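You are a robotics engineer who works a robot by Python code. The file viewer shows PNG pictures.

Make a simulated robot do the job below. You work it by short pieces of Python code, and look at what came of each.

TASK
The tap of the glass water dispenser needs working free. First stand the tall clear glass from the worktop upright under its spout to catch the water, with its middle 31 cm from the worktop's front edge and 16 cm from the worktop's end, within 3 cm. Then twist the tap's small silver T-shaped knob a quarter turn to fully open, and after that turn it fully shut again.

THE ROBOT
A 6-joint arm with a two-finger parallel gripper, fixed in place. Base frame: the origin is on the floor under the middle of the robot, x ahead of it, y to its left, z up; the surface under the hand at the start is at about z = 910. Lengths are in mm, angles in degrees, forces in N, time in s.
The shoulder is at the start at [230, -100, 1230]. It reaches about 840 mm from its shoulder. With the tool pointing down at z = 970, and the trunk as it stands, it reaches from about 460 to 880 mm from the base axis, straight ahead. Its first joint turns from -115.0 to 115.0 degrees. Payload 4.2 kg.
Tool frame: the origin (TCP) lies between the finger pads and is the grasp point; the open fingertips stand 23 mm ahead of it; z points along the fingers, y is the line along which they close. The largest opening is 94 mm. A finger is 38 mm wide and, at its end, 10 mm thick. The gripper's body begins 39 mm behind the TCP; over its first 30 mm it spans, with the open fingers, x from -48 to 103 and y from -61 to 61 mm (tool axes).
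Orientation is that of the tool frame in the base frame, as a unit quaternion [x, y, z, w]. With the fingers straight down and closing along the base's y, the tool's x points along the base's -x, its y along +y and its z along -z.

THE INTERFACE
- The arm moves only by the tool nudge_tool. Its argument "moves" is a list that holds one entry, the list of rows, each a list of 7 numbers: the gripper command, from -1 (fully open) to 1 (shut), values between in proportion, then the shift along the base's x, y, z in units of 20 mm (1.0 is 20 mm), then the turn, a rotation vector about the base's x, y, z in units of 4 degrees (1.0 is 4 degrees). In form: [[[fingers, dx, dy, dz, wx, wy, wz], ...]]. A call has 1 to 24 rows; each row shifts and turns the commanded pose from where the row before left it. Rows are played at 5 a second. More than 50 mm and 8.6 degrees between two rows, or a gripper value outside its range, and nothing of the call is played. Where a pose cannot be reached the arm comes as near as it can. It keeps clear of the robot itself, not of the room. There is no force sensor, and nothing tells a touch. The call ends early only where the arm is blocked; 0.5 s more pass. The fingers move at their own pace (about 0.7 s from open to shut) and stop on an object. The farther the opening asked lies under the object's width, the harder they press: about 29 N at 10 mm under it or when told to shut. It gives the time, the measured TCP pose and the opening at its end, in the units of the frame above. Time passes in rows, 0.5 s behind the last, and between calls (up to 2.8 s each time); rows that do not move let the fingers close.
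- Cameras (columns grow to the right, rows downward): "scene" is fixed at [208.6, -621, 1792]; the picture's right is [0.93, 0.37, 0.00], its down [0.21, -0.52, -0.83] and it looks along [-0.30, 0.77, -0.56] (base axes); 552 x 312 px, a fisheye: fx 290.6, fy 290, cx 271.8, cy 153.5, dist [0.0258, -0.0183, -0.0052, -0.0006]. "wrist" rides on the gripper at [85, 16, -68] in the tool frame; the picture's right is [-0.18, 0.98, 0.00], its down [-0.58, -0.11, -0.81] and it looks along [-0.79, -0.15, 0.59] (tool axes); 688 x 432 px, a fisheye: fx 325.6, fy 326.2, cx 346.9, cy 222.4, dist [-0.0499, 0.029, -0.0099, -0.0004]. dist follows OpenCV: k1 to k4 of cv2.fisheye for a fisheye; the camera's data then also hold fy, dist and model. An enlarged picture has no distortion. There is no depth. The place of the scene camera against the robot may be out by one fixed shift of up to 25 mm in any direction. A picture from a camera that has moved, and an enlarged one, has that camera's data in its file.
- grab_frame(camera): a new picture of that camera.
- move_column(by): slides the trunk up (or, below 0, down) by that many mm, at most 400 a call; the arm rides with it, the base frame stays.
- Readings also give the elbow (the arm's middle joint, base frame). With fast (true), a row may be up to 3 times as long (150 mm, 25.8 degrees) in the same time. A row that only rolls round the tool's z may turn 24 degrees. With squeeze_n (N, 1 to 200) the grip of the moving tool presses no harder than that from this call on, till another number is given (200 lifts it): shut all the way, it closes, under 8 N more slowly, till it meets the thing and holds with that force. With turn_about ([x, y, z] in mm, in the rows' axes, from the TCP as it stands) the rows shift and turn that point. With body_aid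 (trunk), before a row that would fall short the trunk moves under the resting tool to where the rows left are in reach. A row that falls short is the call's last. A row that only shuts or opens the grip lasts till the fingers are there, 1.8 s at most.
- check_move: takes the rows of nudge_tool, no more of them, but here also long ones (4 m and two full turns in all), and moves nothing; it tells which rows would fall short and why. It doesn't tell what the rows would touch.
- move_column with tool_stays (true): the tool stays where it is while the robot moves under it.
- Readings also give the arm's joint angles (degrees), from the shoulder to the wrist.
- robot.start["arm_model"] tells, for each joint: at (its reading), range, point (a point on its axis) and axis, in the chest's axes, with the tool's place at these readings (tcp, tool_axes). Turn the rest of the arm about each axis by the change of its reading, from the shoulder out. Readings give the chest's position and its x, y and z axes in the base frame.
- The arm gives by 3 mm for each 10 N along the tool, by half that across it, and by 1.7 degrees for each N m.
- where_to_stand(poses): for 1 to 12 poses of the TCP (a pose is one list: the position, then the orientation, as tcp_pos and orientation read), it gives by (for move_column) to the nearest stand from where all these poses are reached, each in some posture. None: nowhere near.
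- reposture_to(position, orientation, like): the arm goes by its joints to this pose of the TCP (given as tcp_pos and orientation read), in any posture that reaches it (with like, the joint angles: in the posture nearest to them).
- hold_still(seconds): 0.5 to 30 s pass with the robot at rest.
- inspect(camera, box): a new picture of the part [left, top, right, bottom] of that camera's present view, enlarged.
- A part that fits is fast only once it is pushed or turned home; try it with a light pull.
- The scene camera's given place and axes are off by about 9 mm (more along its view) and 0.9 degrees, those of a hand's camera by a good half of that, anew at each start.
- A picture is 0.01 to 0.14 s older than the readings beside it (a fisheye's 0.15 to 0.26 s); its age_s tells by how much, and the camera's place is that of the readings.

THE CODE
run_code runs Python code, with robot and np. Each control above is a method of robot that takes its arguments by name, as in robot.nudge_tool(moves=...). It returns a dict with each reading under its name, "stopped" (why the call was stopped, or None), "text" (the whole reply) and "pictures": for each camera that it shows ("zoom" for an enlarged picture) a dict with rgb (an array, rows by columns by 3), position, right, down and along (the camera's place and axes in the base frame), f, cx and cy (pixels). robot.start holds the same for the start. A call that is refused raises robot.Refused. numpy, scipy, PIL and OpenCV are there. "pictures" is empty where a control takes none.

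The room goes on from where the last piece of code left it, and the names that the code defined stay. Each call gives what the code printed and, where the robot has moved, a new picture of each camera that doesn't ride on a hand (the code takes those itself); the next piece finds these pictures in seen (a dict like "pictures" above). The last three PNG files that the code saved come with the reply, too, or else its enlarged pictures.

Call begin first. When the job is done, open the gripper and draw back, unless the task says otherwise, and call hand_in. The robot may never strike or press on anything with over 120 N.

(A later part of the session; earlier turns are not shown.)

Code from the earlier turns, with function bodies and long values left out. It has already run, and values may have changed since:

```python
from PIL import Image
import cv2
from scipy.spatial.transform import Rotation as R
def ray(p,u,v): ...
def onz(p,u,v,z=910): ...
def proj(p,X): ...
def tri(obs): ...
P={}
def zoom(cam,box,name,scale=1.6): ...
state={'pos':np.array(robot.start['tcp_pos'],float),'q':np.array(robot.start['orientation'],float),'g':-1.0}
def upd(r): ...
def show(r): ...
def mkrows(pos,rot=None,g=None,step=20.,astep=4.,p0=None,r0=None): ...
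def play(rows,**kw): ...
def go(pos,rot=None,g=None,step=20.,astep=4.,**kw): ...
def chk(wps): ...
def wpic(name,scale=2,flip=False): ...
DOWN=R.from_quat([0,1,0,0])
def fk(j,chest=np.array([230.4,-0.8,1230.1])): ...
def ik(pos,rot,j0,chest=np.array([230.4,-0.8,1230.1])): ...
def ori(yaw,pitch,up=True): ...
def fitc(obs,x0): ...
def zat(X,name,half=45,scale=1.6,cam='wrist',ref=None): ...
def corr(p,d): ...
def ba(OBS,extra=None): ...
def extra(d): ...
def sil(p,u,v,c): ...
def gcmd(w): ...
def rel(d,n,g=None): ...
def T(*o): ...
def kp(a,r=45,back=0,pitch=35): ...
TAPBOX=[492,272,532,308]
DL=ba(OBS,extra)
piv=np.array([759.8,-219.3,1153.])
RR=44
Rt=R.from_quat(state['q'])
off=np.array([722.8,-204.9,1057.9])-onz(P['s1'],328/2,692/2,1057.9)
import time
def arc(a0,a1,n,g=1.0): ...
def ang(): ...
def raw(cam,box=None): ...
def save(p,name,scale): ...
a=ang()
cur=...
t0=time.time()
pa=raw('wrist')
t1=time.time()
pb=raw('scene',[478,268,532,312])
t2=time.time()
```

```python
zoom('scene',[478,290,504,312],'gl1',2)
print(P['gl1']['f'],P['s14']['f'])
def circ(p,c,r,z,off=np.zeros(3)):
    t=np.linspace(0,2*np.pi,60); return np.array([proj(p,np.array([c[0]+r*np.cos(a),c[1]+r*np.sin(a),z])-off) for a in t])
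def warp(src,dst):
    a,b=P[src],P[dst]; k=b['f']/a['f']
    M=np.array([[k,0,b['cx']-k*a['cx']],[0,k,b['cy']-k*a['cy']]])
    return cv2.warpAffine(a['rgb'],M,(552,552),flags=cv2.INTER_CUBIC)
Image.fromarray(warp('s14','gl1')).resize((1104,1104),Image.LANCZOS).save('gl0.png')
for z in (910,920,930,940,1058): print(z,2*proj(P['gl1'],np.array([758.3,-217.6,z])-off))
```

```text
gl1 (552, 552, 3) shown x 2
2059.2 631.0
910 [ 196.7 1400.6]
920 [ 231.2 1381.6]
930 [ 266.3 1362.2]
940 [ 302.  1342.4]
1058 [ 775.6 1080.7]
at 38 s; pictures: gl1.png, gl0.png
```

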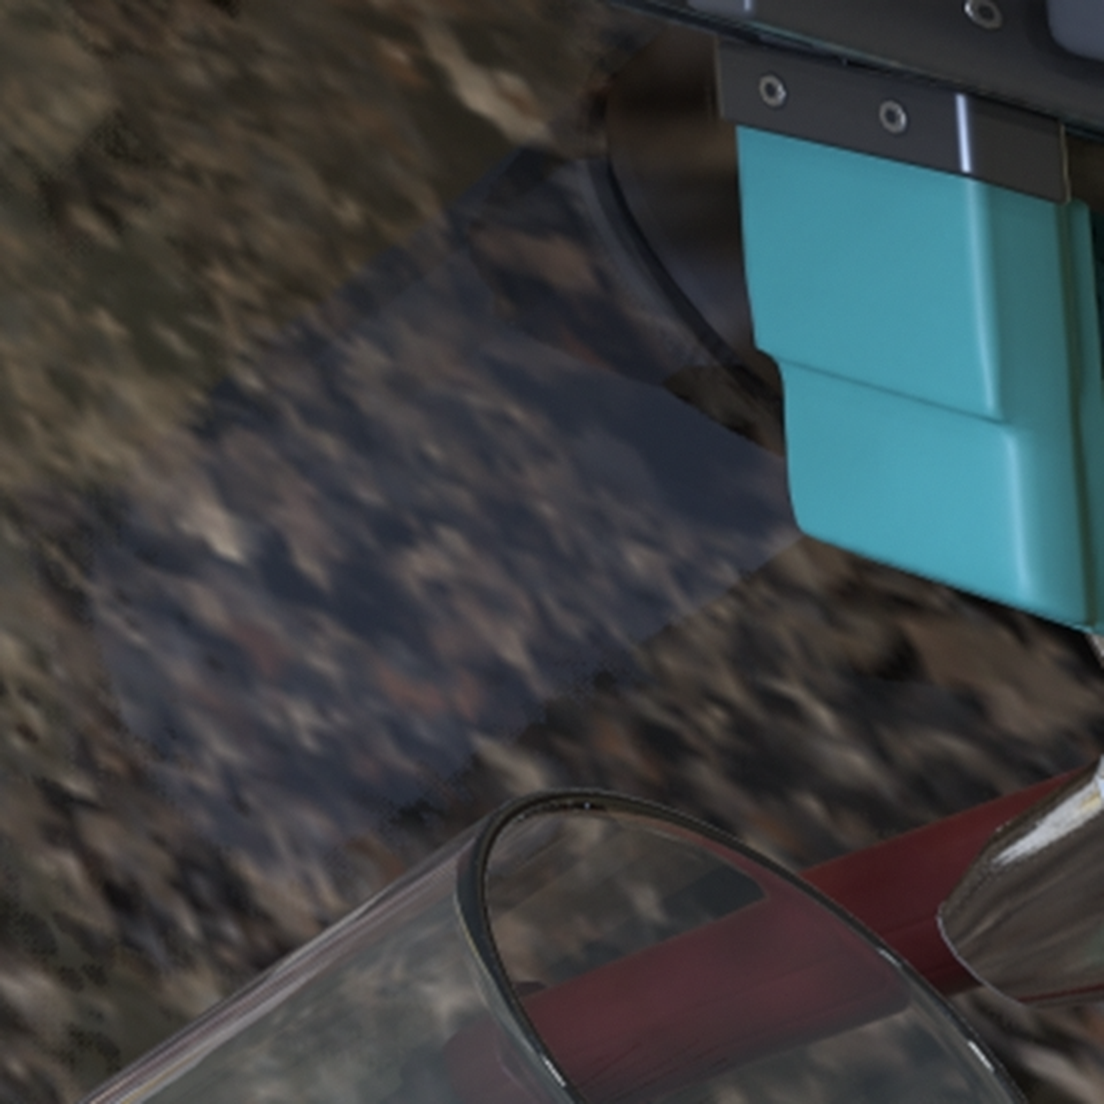

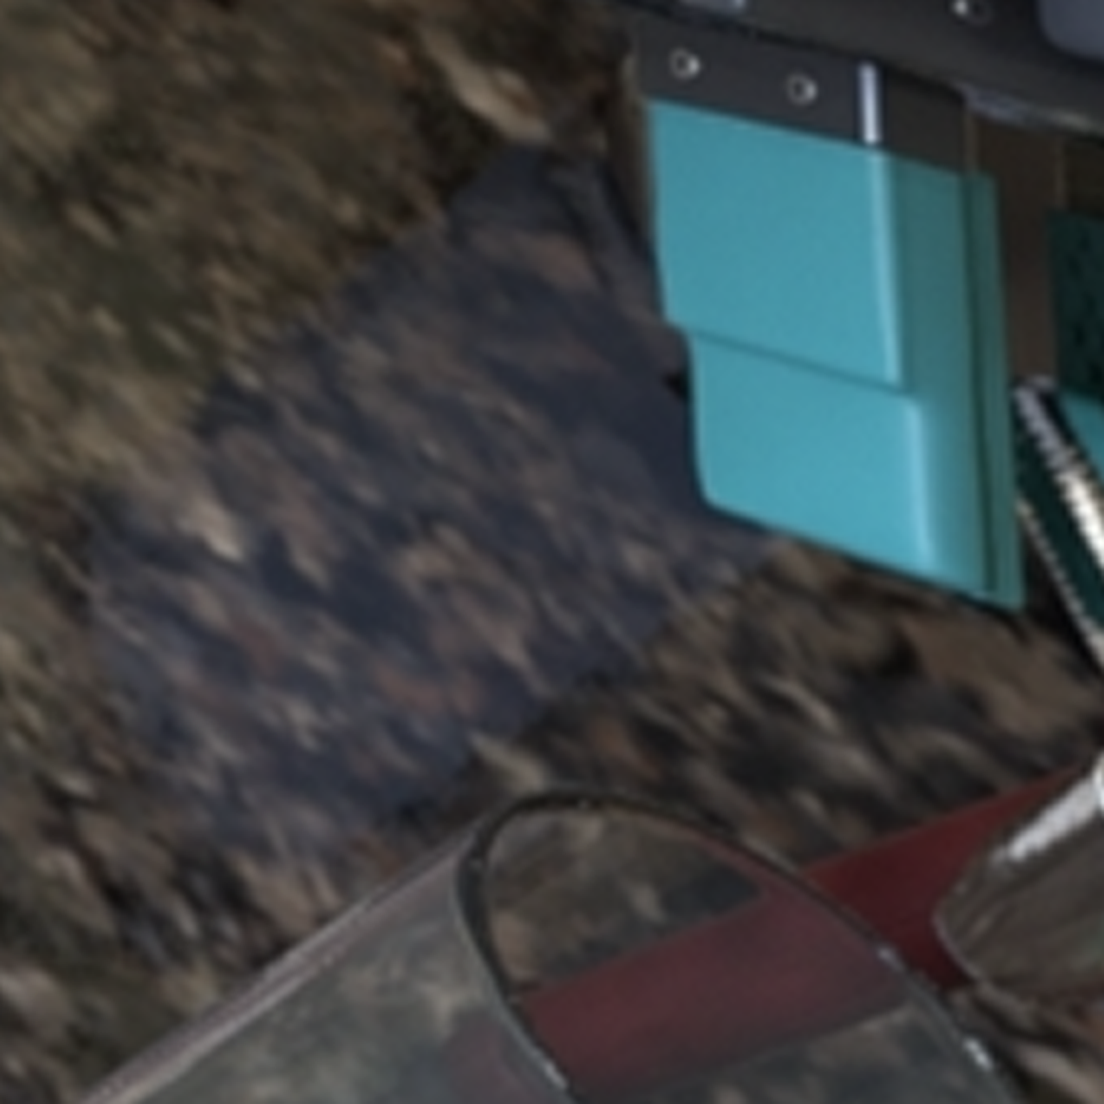

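```python
z=raw('scene',[478,268,532,312]); P['tap4']=z
a=warp('s14','tap4')[380:552,0:200]; b=z['rgb'][380:552,0:200]
im=Image.fromarray(np.hstack([a,b])).resize((1600,688),Image.LANCZOS); im.save('cmp.png')
for zz in (910,920,930,940,1058): print(zz,4*(proj(z,np.array([758.3,-217.6,zz])-off)-[0,380]))
```

```text
910 [260.8 408.9]
920 [292.7 391.3]
930 [325.1 373.3]
940 [358.1 355.1]
1058 [795.7 113.3]
at 38 s; pictures: cmp.png
```

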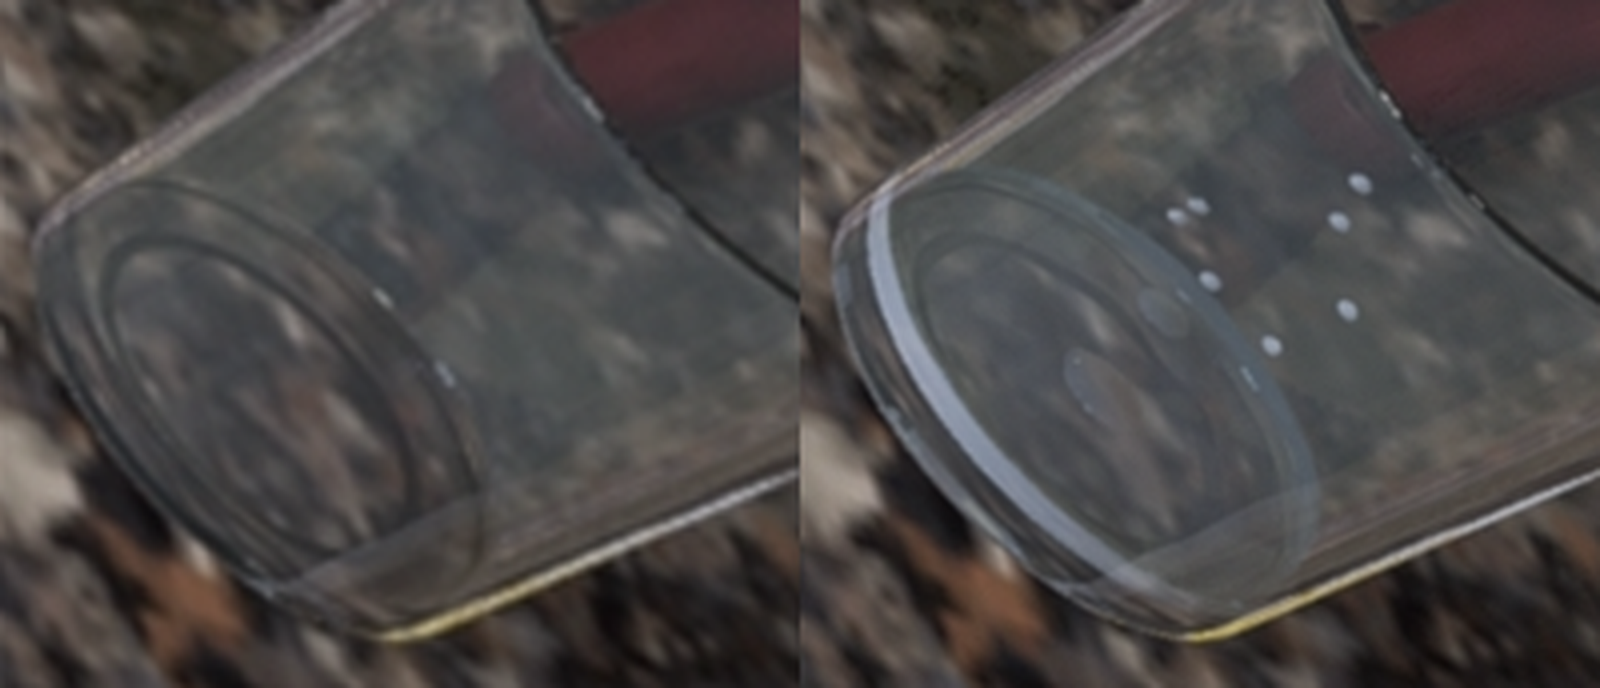

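```python
def arcs(A):
    rows=[]
    for i in range(len(A)-1): rows+=arc(A[i],A[i+1],1)
    return rows
Aop=np.r_[0,np.cumsum([6]+[8.5]*9+[6,3.5])]
op=arcs(Aop)
c=robot.check_move(moves=[[list(map(float,x)) for x in op]]); print(c['text'],Aop)
if 'every row is in reach' in c['text']:
    r=play(op); aopen=ang(); print('open',aopen)
    top=92. if not r['stopped'] else float(aopen[0])
    try:
        pb=raw('scene',[478,268,532,312]); pa=raw('wrist')
    finally:
        n=int(np.ceil((top-7)/8.5)); Acl=np.r_[np.linspace(top,7,n+1),3,0,-1.5]
        play(arcs(Acl)); print('shut',ang())
    save(pa,'w17',2); save(pb,'tap5',1.8)
    zoom('scene',[478,268,532,312],'tap6',1.8)
```

```text
every row is in reach [ 0.   6.  14.5 23.  31.5 40.  48.5 57.  65.5 74.  82.5 88.5 92. ]
t 41.1 pos [714.2, -219.4, 1154.6] q [-0.003, 0.887, 0.002, 0.462] w 11.8 j [24.8, 41.9, 0.0, 126.3, -26.0, -37.5, -31.6] stopped None
open (np.float64(90.4), np.float64(90.1), np.float64(45.6))
t 44.2 pos [760.7, -173.0, 1154.6] q [0.629, 0.628, -0.327, 0.322] w 11.7 j [-15.2, 64.5, 0.0, 73.6, 70.1, 33.5, 58.9] stopped None
shut (np.float64(-0.5), np.float64(-1.1), np.float64(46.3))
tap6 (552, 552, 3) shown x 1.8
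at 44 s; pictures: scene, w17.png, tap5.png, tap6.png
```

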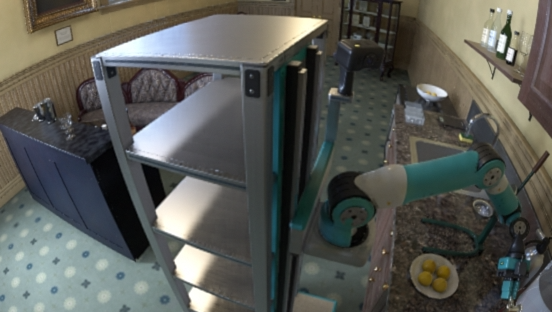

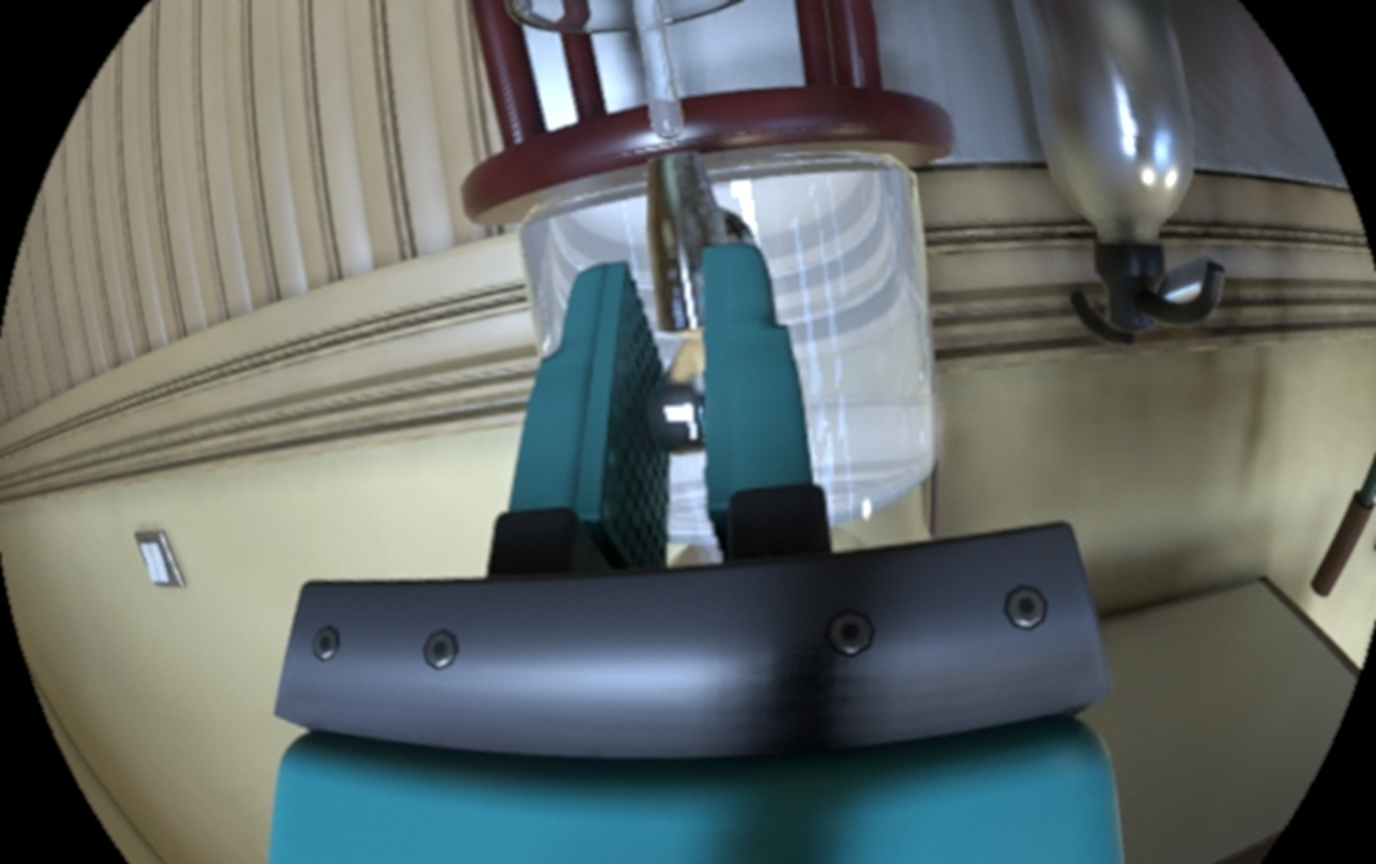

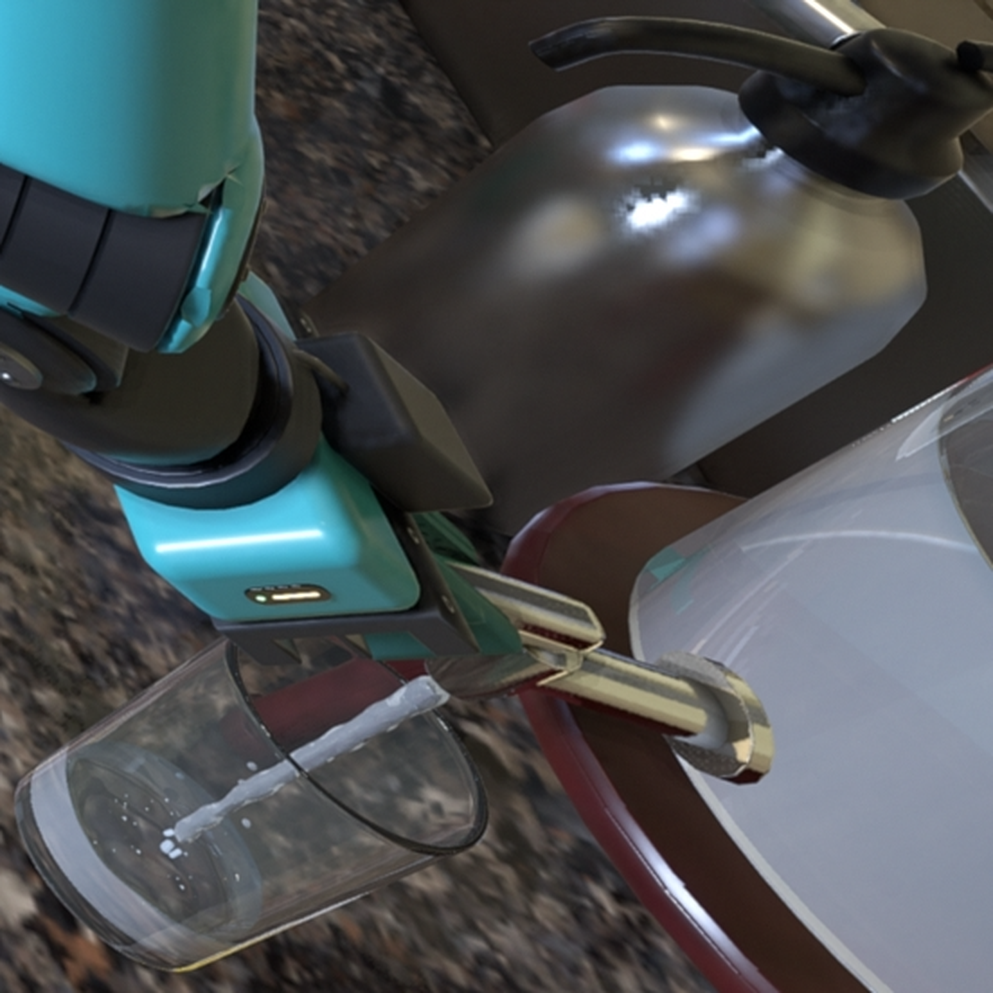

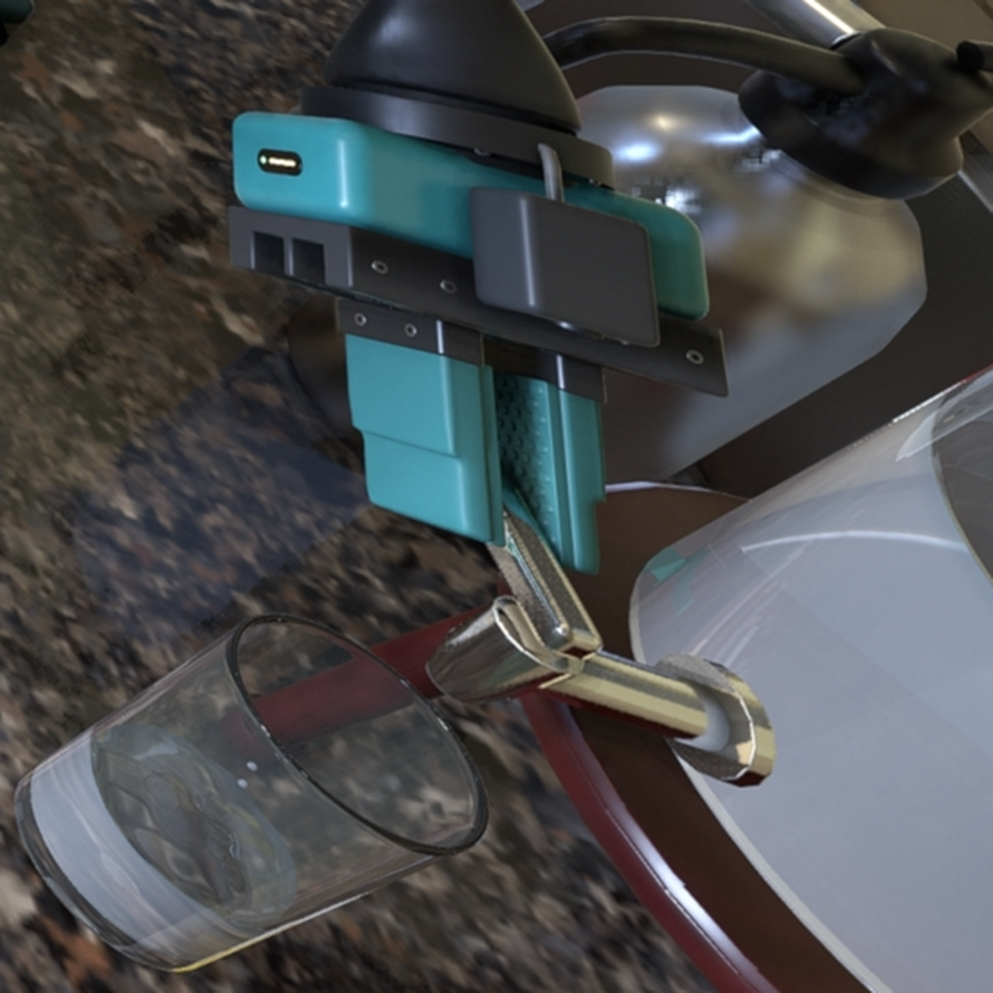

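```python
play(rel((-0.6,0,0),1,1)+[[gcmd(w),0,0,0,0,0,0] for w in (14,20,30,30)])
back=-ori(-90,35,False).apply([0,0,1])
play(rel(back*58,8))
zoom('scene',TAPBOX,'tap7',1.8)
a=P['tap0']['rgb'][200:480,150:430]; b=P['tap7']['rgb'][200:480,150:430]
Image.fromarray(np.hstack([a,b,np.clip(np.abs(a.astype(int)-b)*2,0,255).astype(np.uint8)])).resize((1680,560),Image.LANCZOS).save('cmp.png')
zoom('wrist',[300,20,430,150],'w18b',1.6);
```

```text
t 45.6 pos [760.7, -173.5, 1152.5] q [0.637, 0.617, -0.334, 0.32] w 29.8 j [-15.2, 65.6, 0.0, 71.8, 71.8, 34.5, 58.3] stopped None
t 47.9 pos [760.0, -126.8, 1185.4] q [0.637, 0.617, -0.334, 0.32] w 29.8 j [-20.3, 64.6, 0.0, 66.8, 79.1, 39.4, 52.2] stopped None
tap7 (552, 552, 3) shown x 1.8
w18b (688, 688, 3) shown x 1.6
at 48 s; pictures: scene, tap7.png, cmp.png, w18b.png
```

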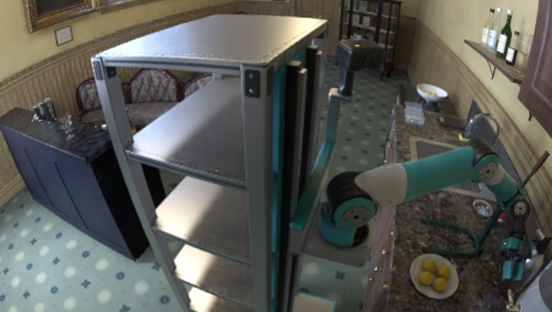

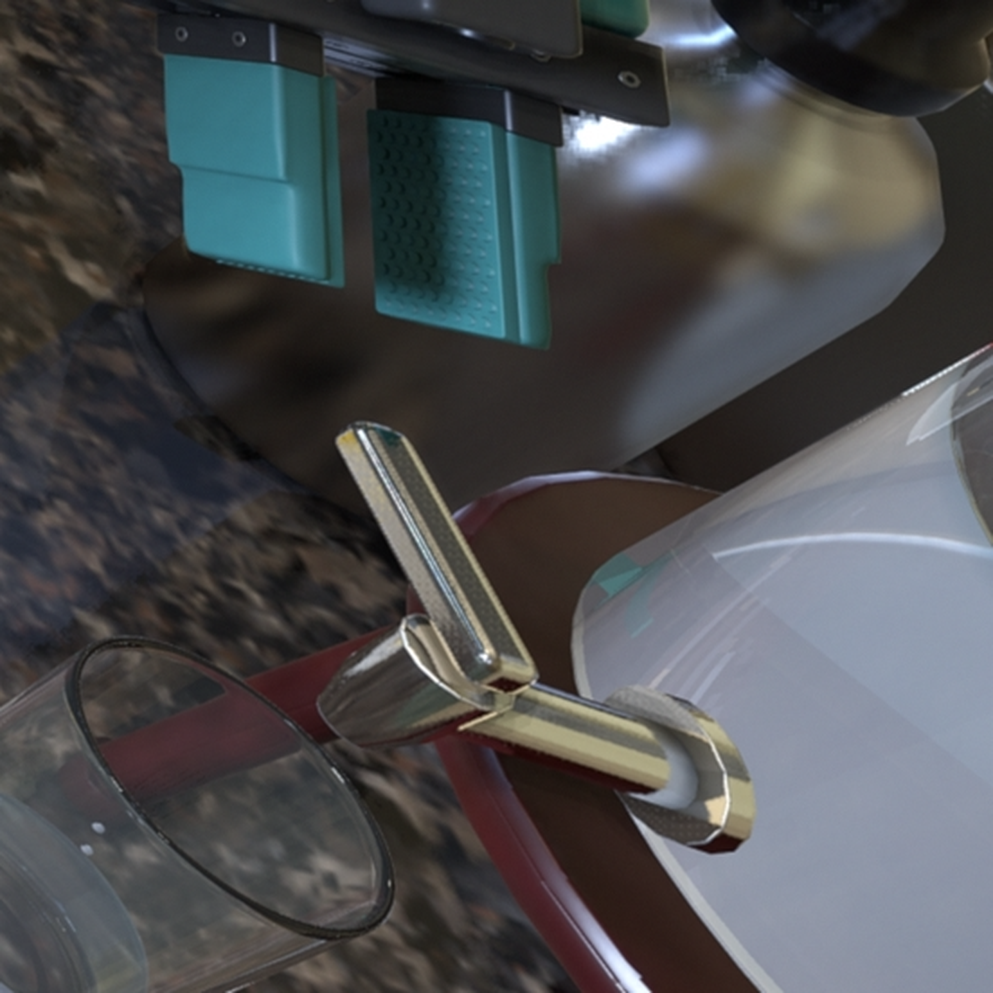

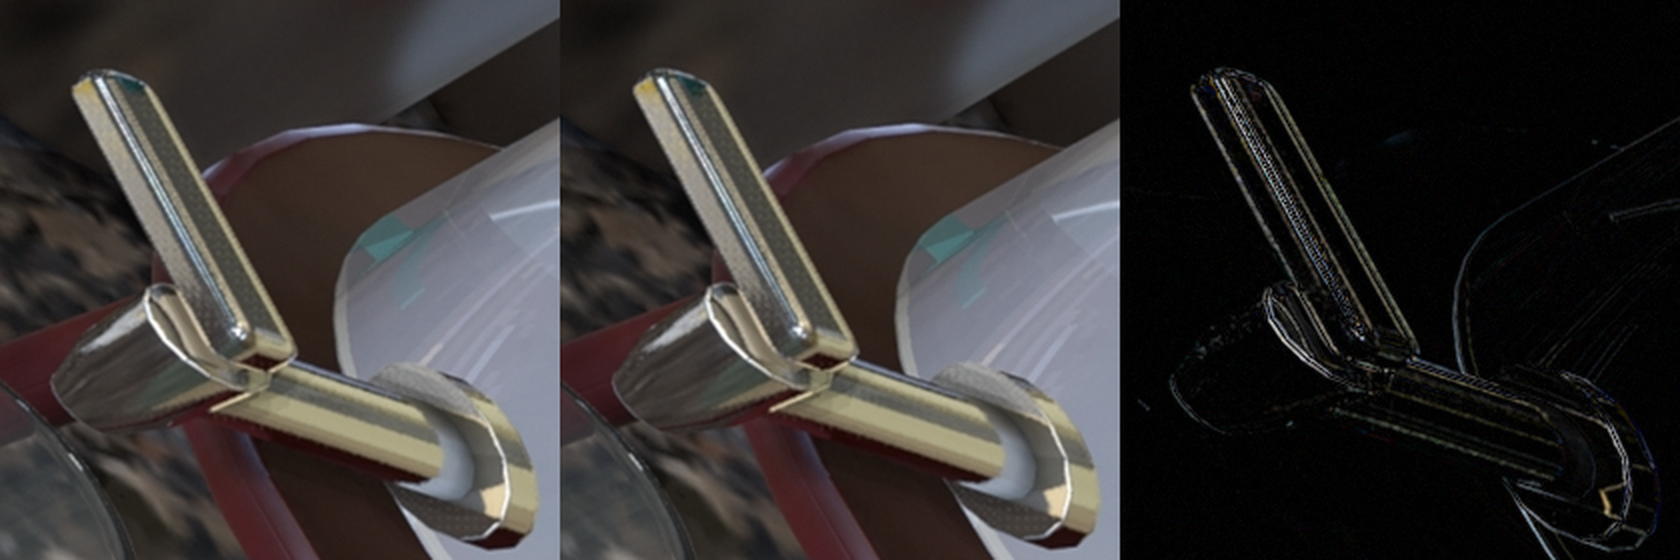

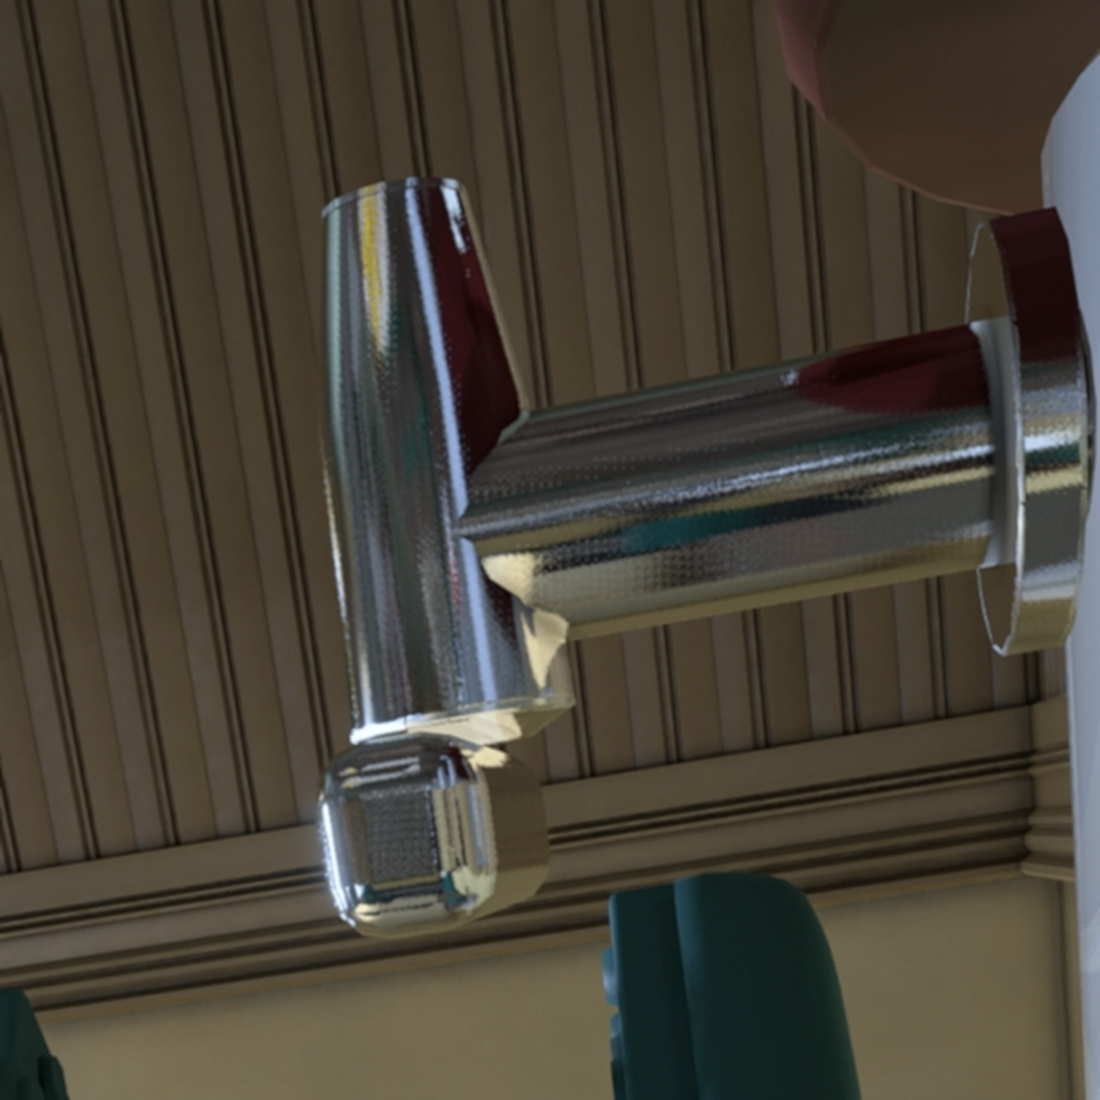

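```python
W=[((690,-120,1205),ori(-55,38,False)),((610,-150,1250),ori(-15,60,False)),((540,-200,1330),DOWN)]
c=chk(W)
if 'every row is in reach' in c['text']:
    go(*W[0],astep=5); go(*W[1],g=-1,astep=5); go(*W[2],astep=5)
    robot.hold_still(seconds=3)
    wpic('w19'); zoom('wrist',[290,50,450,240],'w19a',2); zoom('scene',[450,230,552,312],'s19',2)
```

```text
every row is in reach
t 49.8 pos [690.7, -119.6, 1204.4] q [0.416, 0.797, -0.201, 0.389] w 29.8 j [-22.4, 37.9, 0.0, 119.4, 50.3, 4.3, 64.7] stopped None
t 52.3 pos [609.8, -148.9, 1252.8] q [0.125, 0.958, -0.033, 0.257] w 93.8 j [4.0, 9.8, 0.0, 137.2, 5.3, 3.4, 9.1] stopped None
t 54.2 pos [538.9, -203.1, 1330.2] q [-0.003, 1.0, 0.004, 0.0] w 93.8 j [18.9, 2.5, 0.0, 122.8, -0.6, 54.9, -18.9] stopped None
w19a (688, 688, 3) shown x 2
s19 (552, 552, 3) shown x 2
at 57 s; pictures: scene, w19.png, w19a.png, s19.png
```

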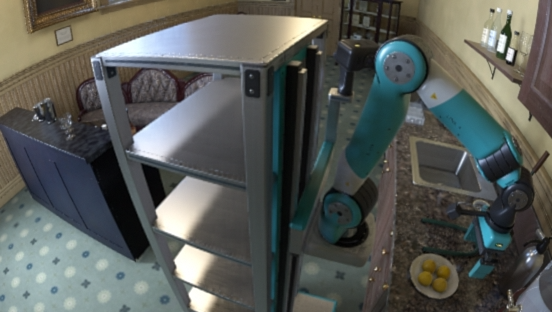

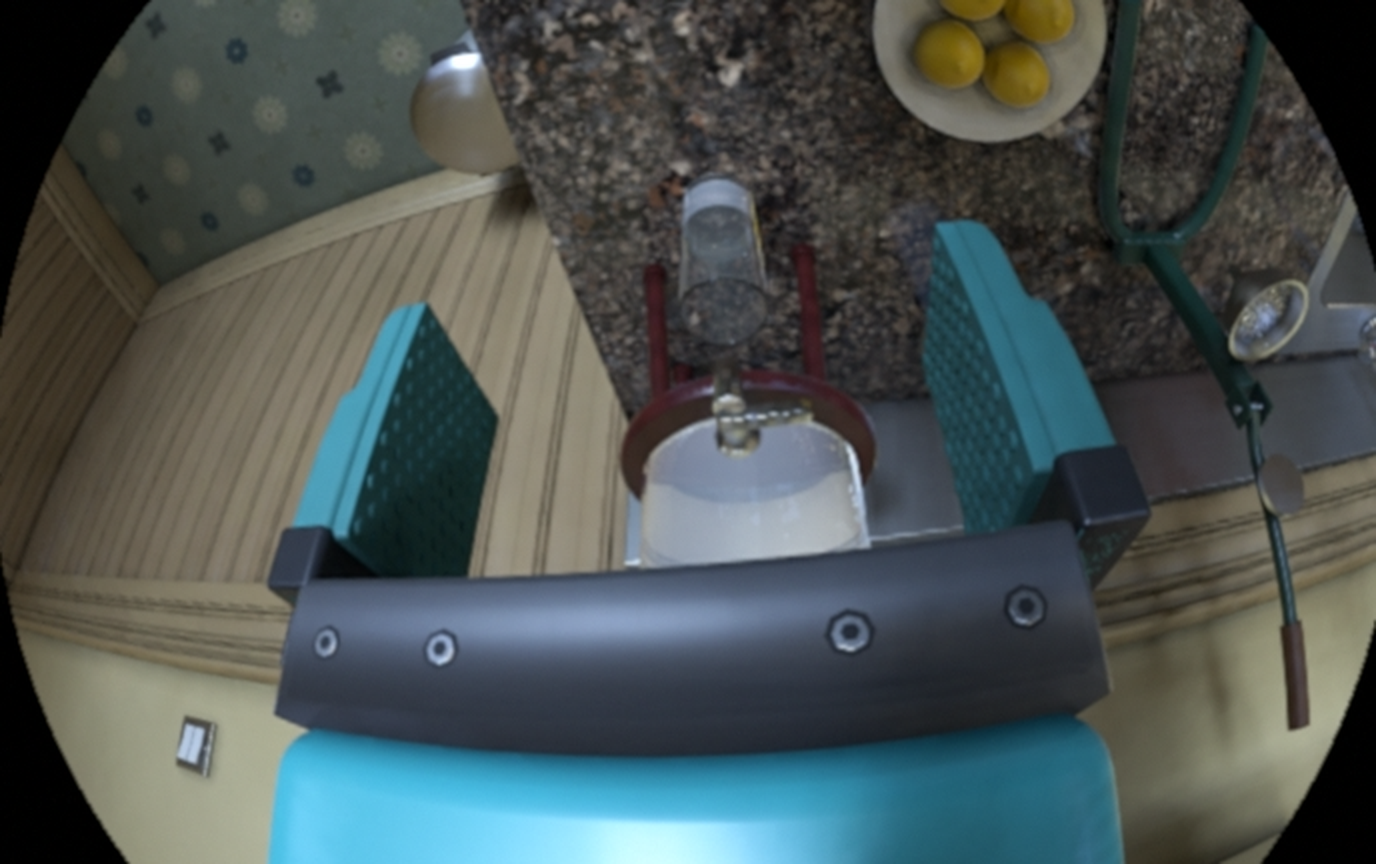

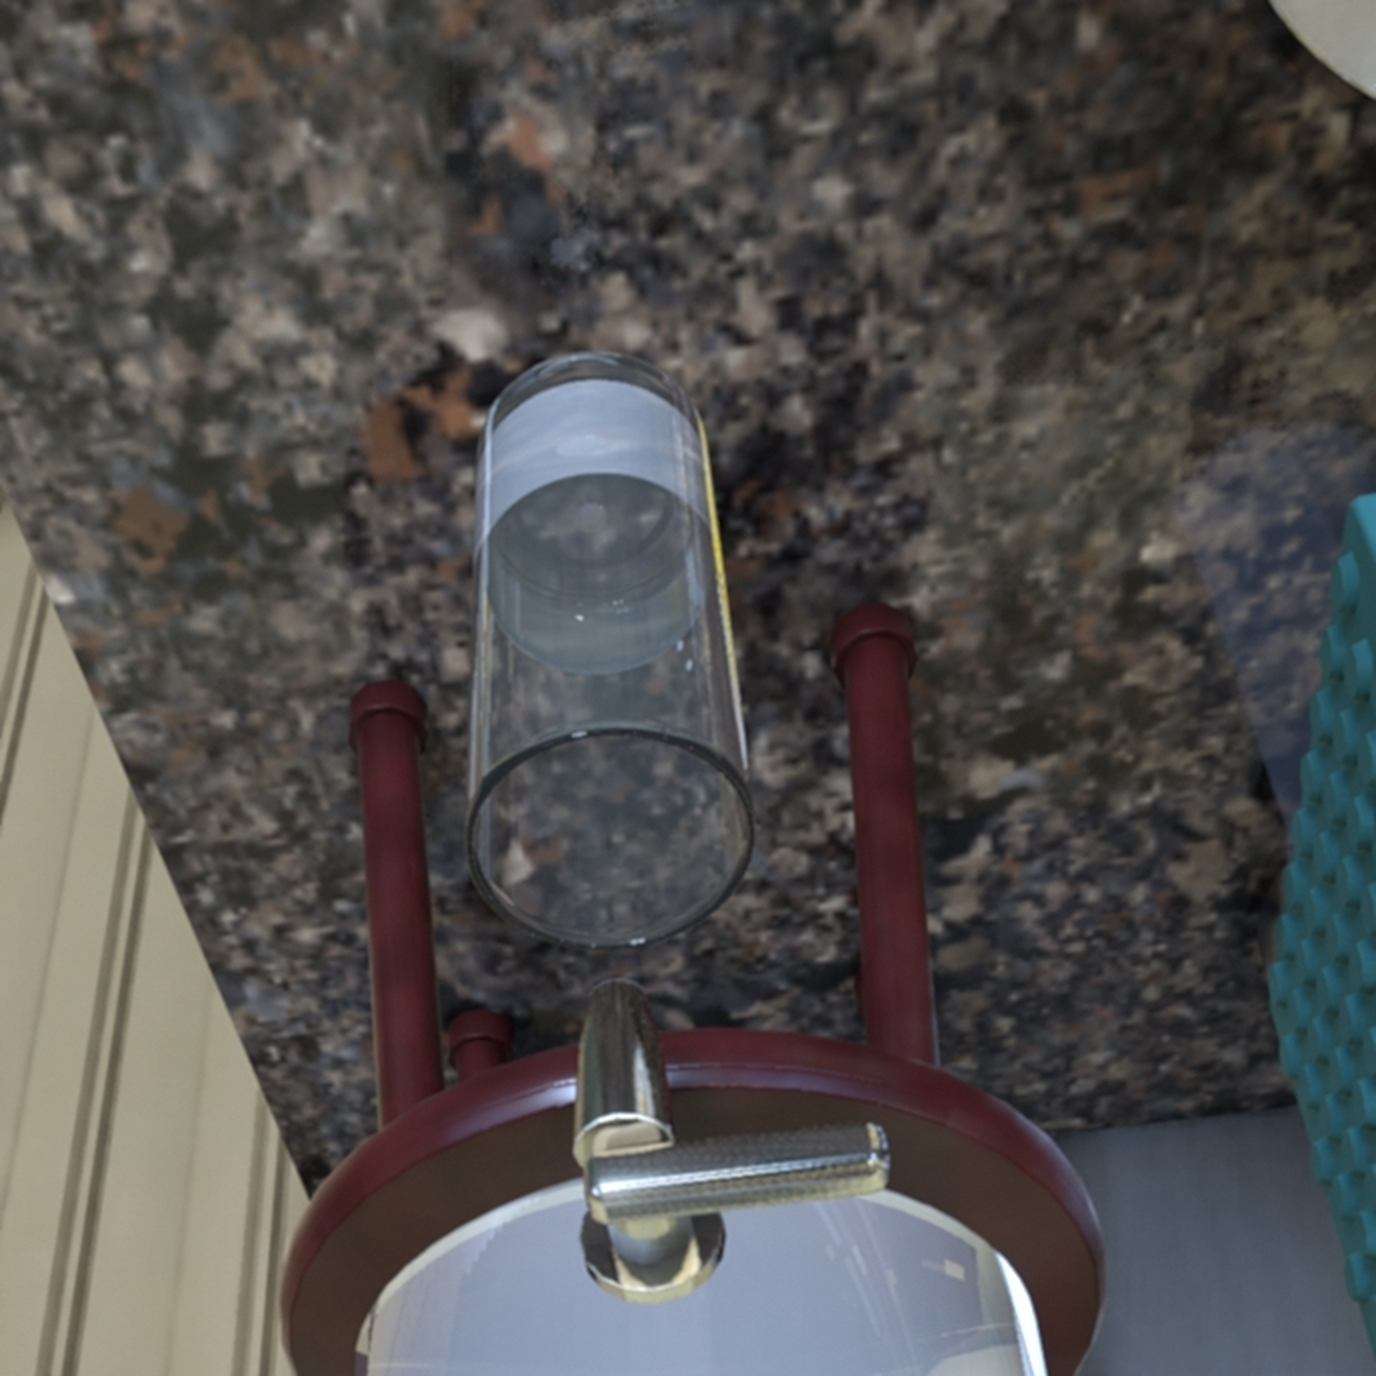

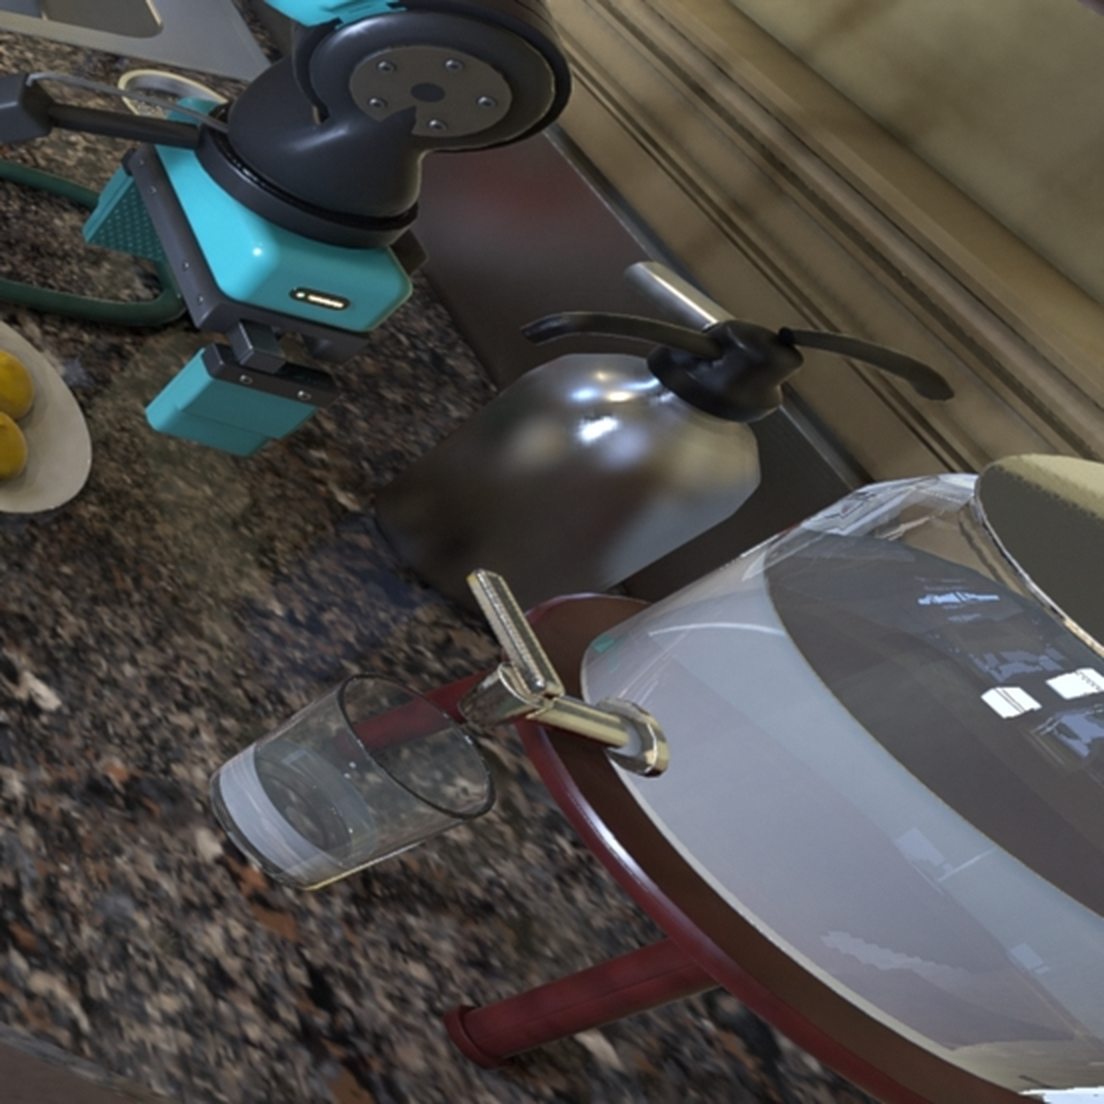

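```python
g=onz(corr(P['w19a'],DL),611/2,838/2,1057.9); e=onz(corr(P['w19a'],DL),0,497/2,910)
print(g,e,'from front',g[0]-445.4,'from end',g[1]-e[1])
```

```text
[ 760.2 -218.1 1057.9] [ 743.3 -375.3  910. ] from front 314.8472346113334 from end 157.22152254009734
at 57 s; pictures: none, as the robot has not moved
```

Request:
hand_in()

```text
Handed in.
```

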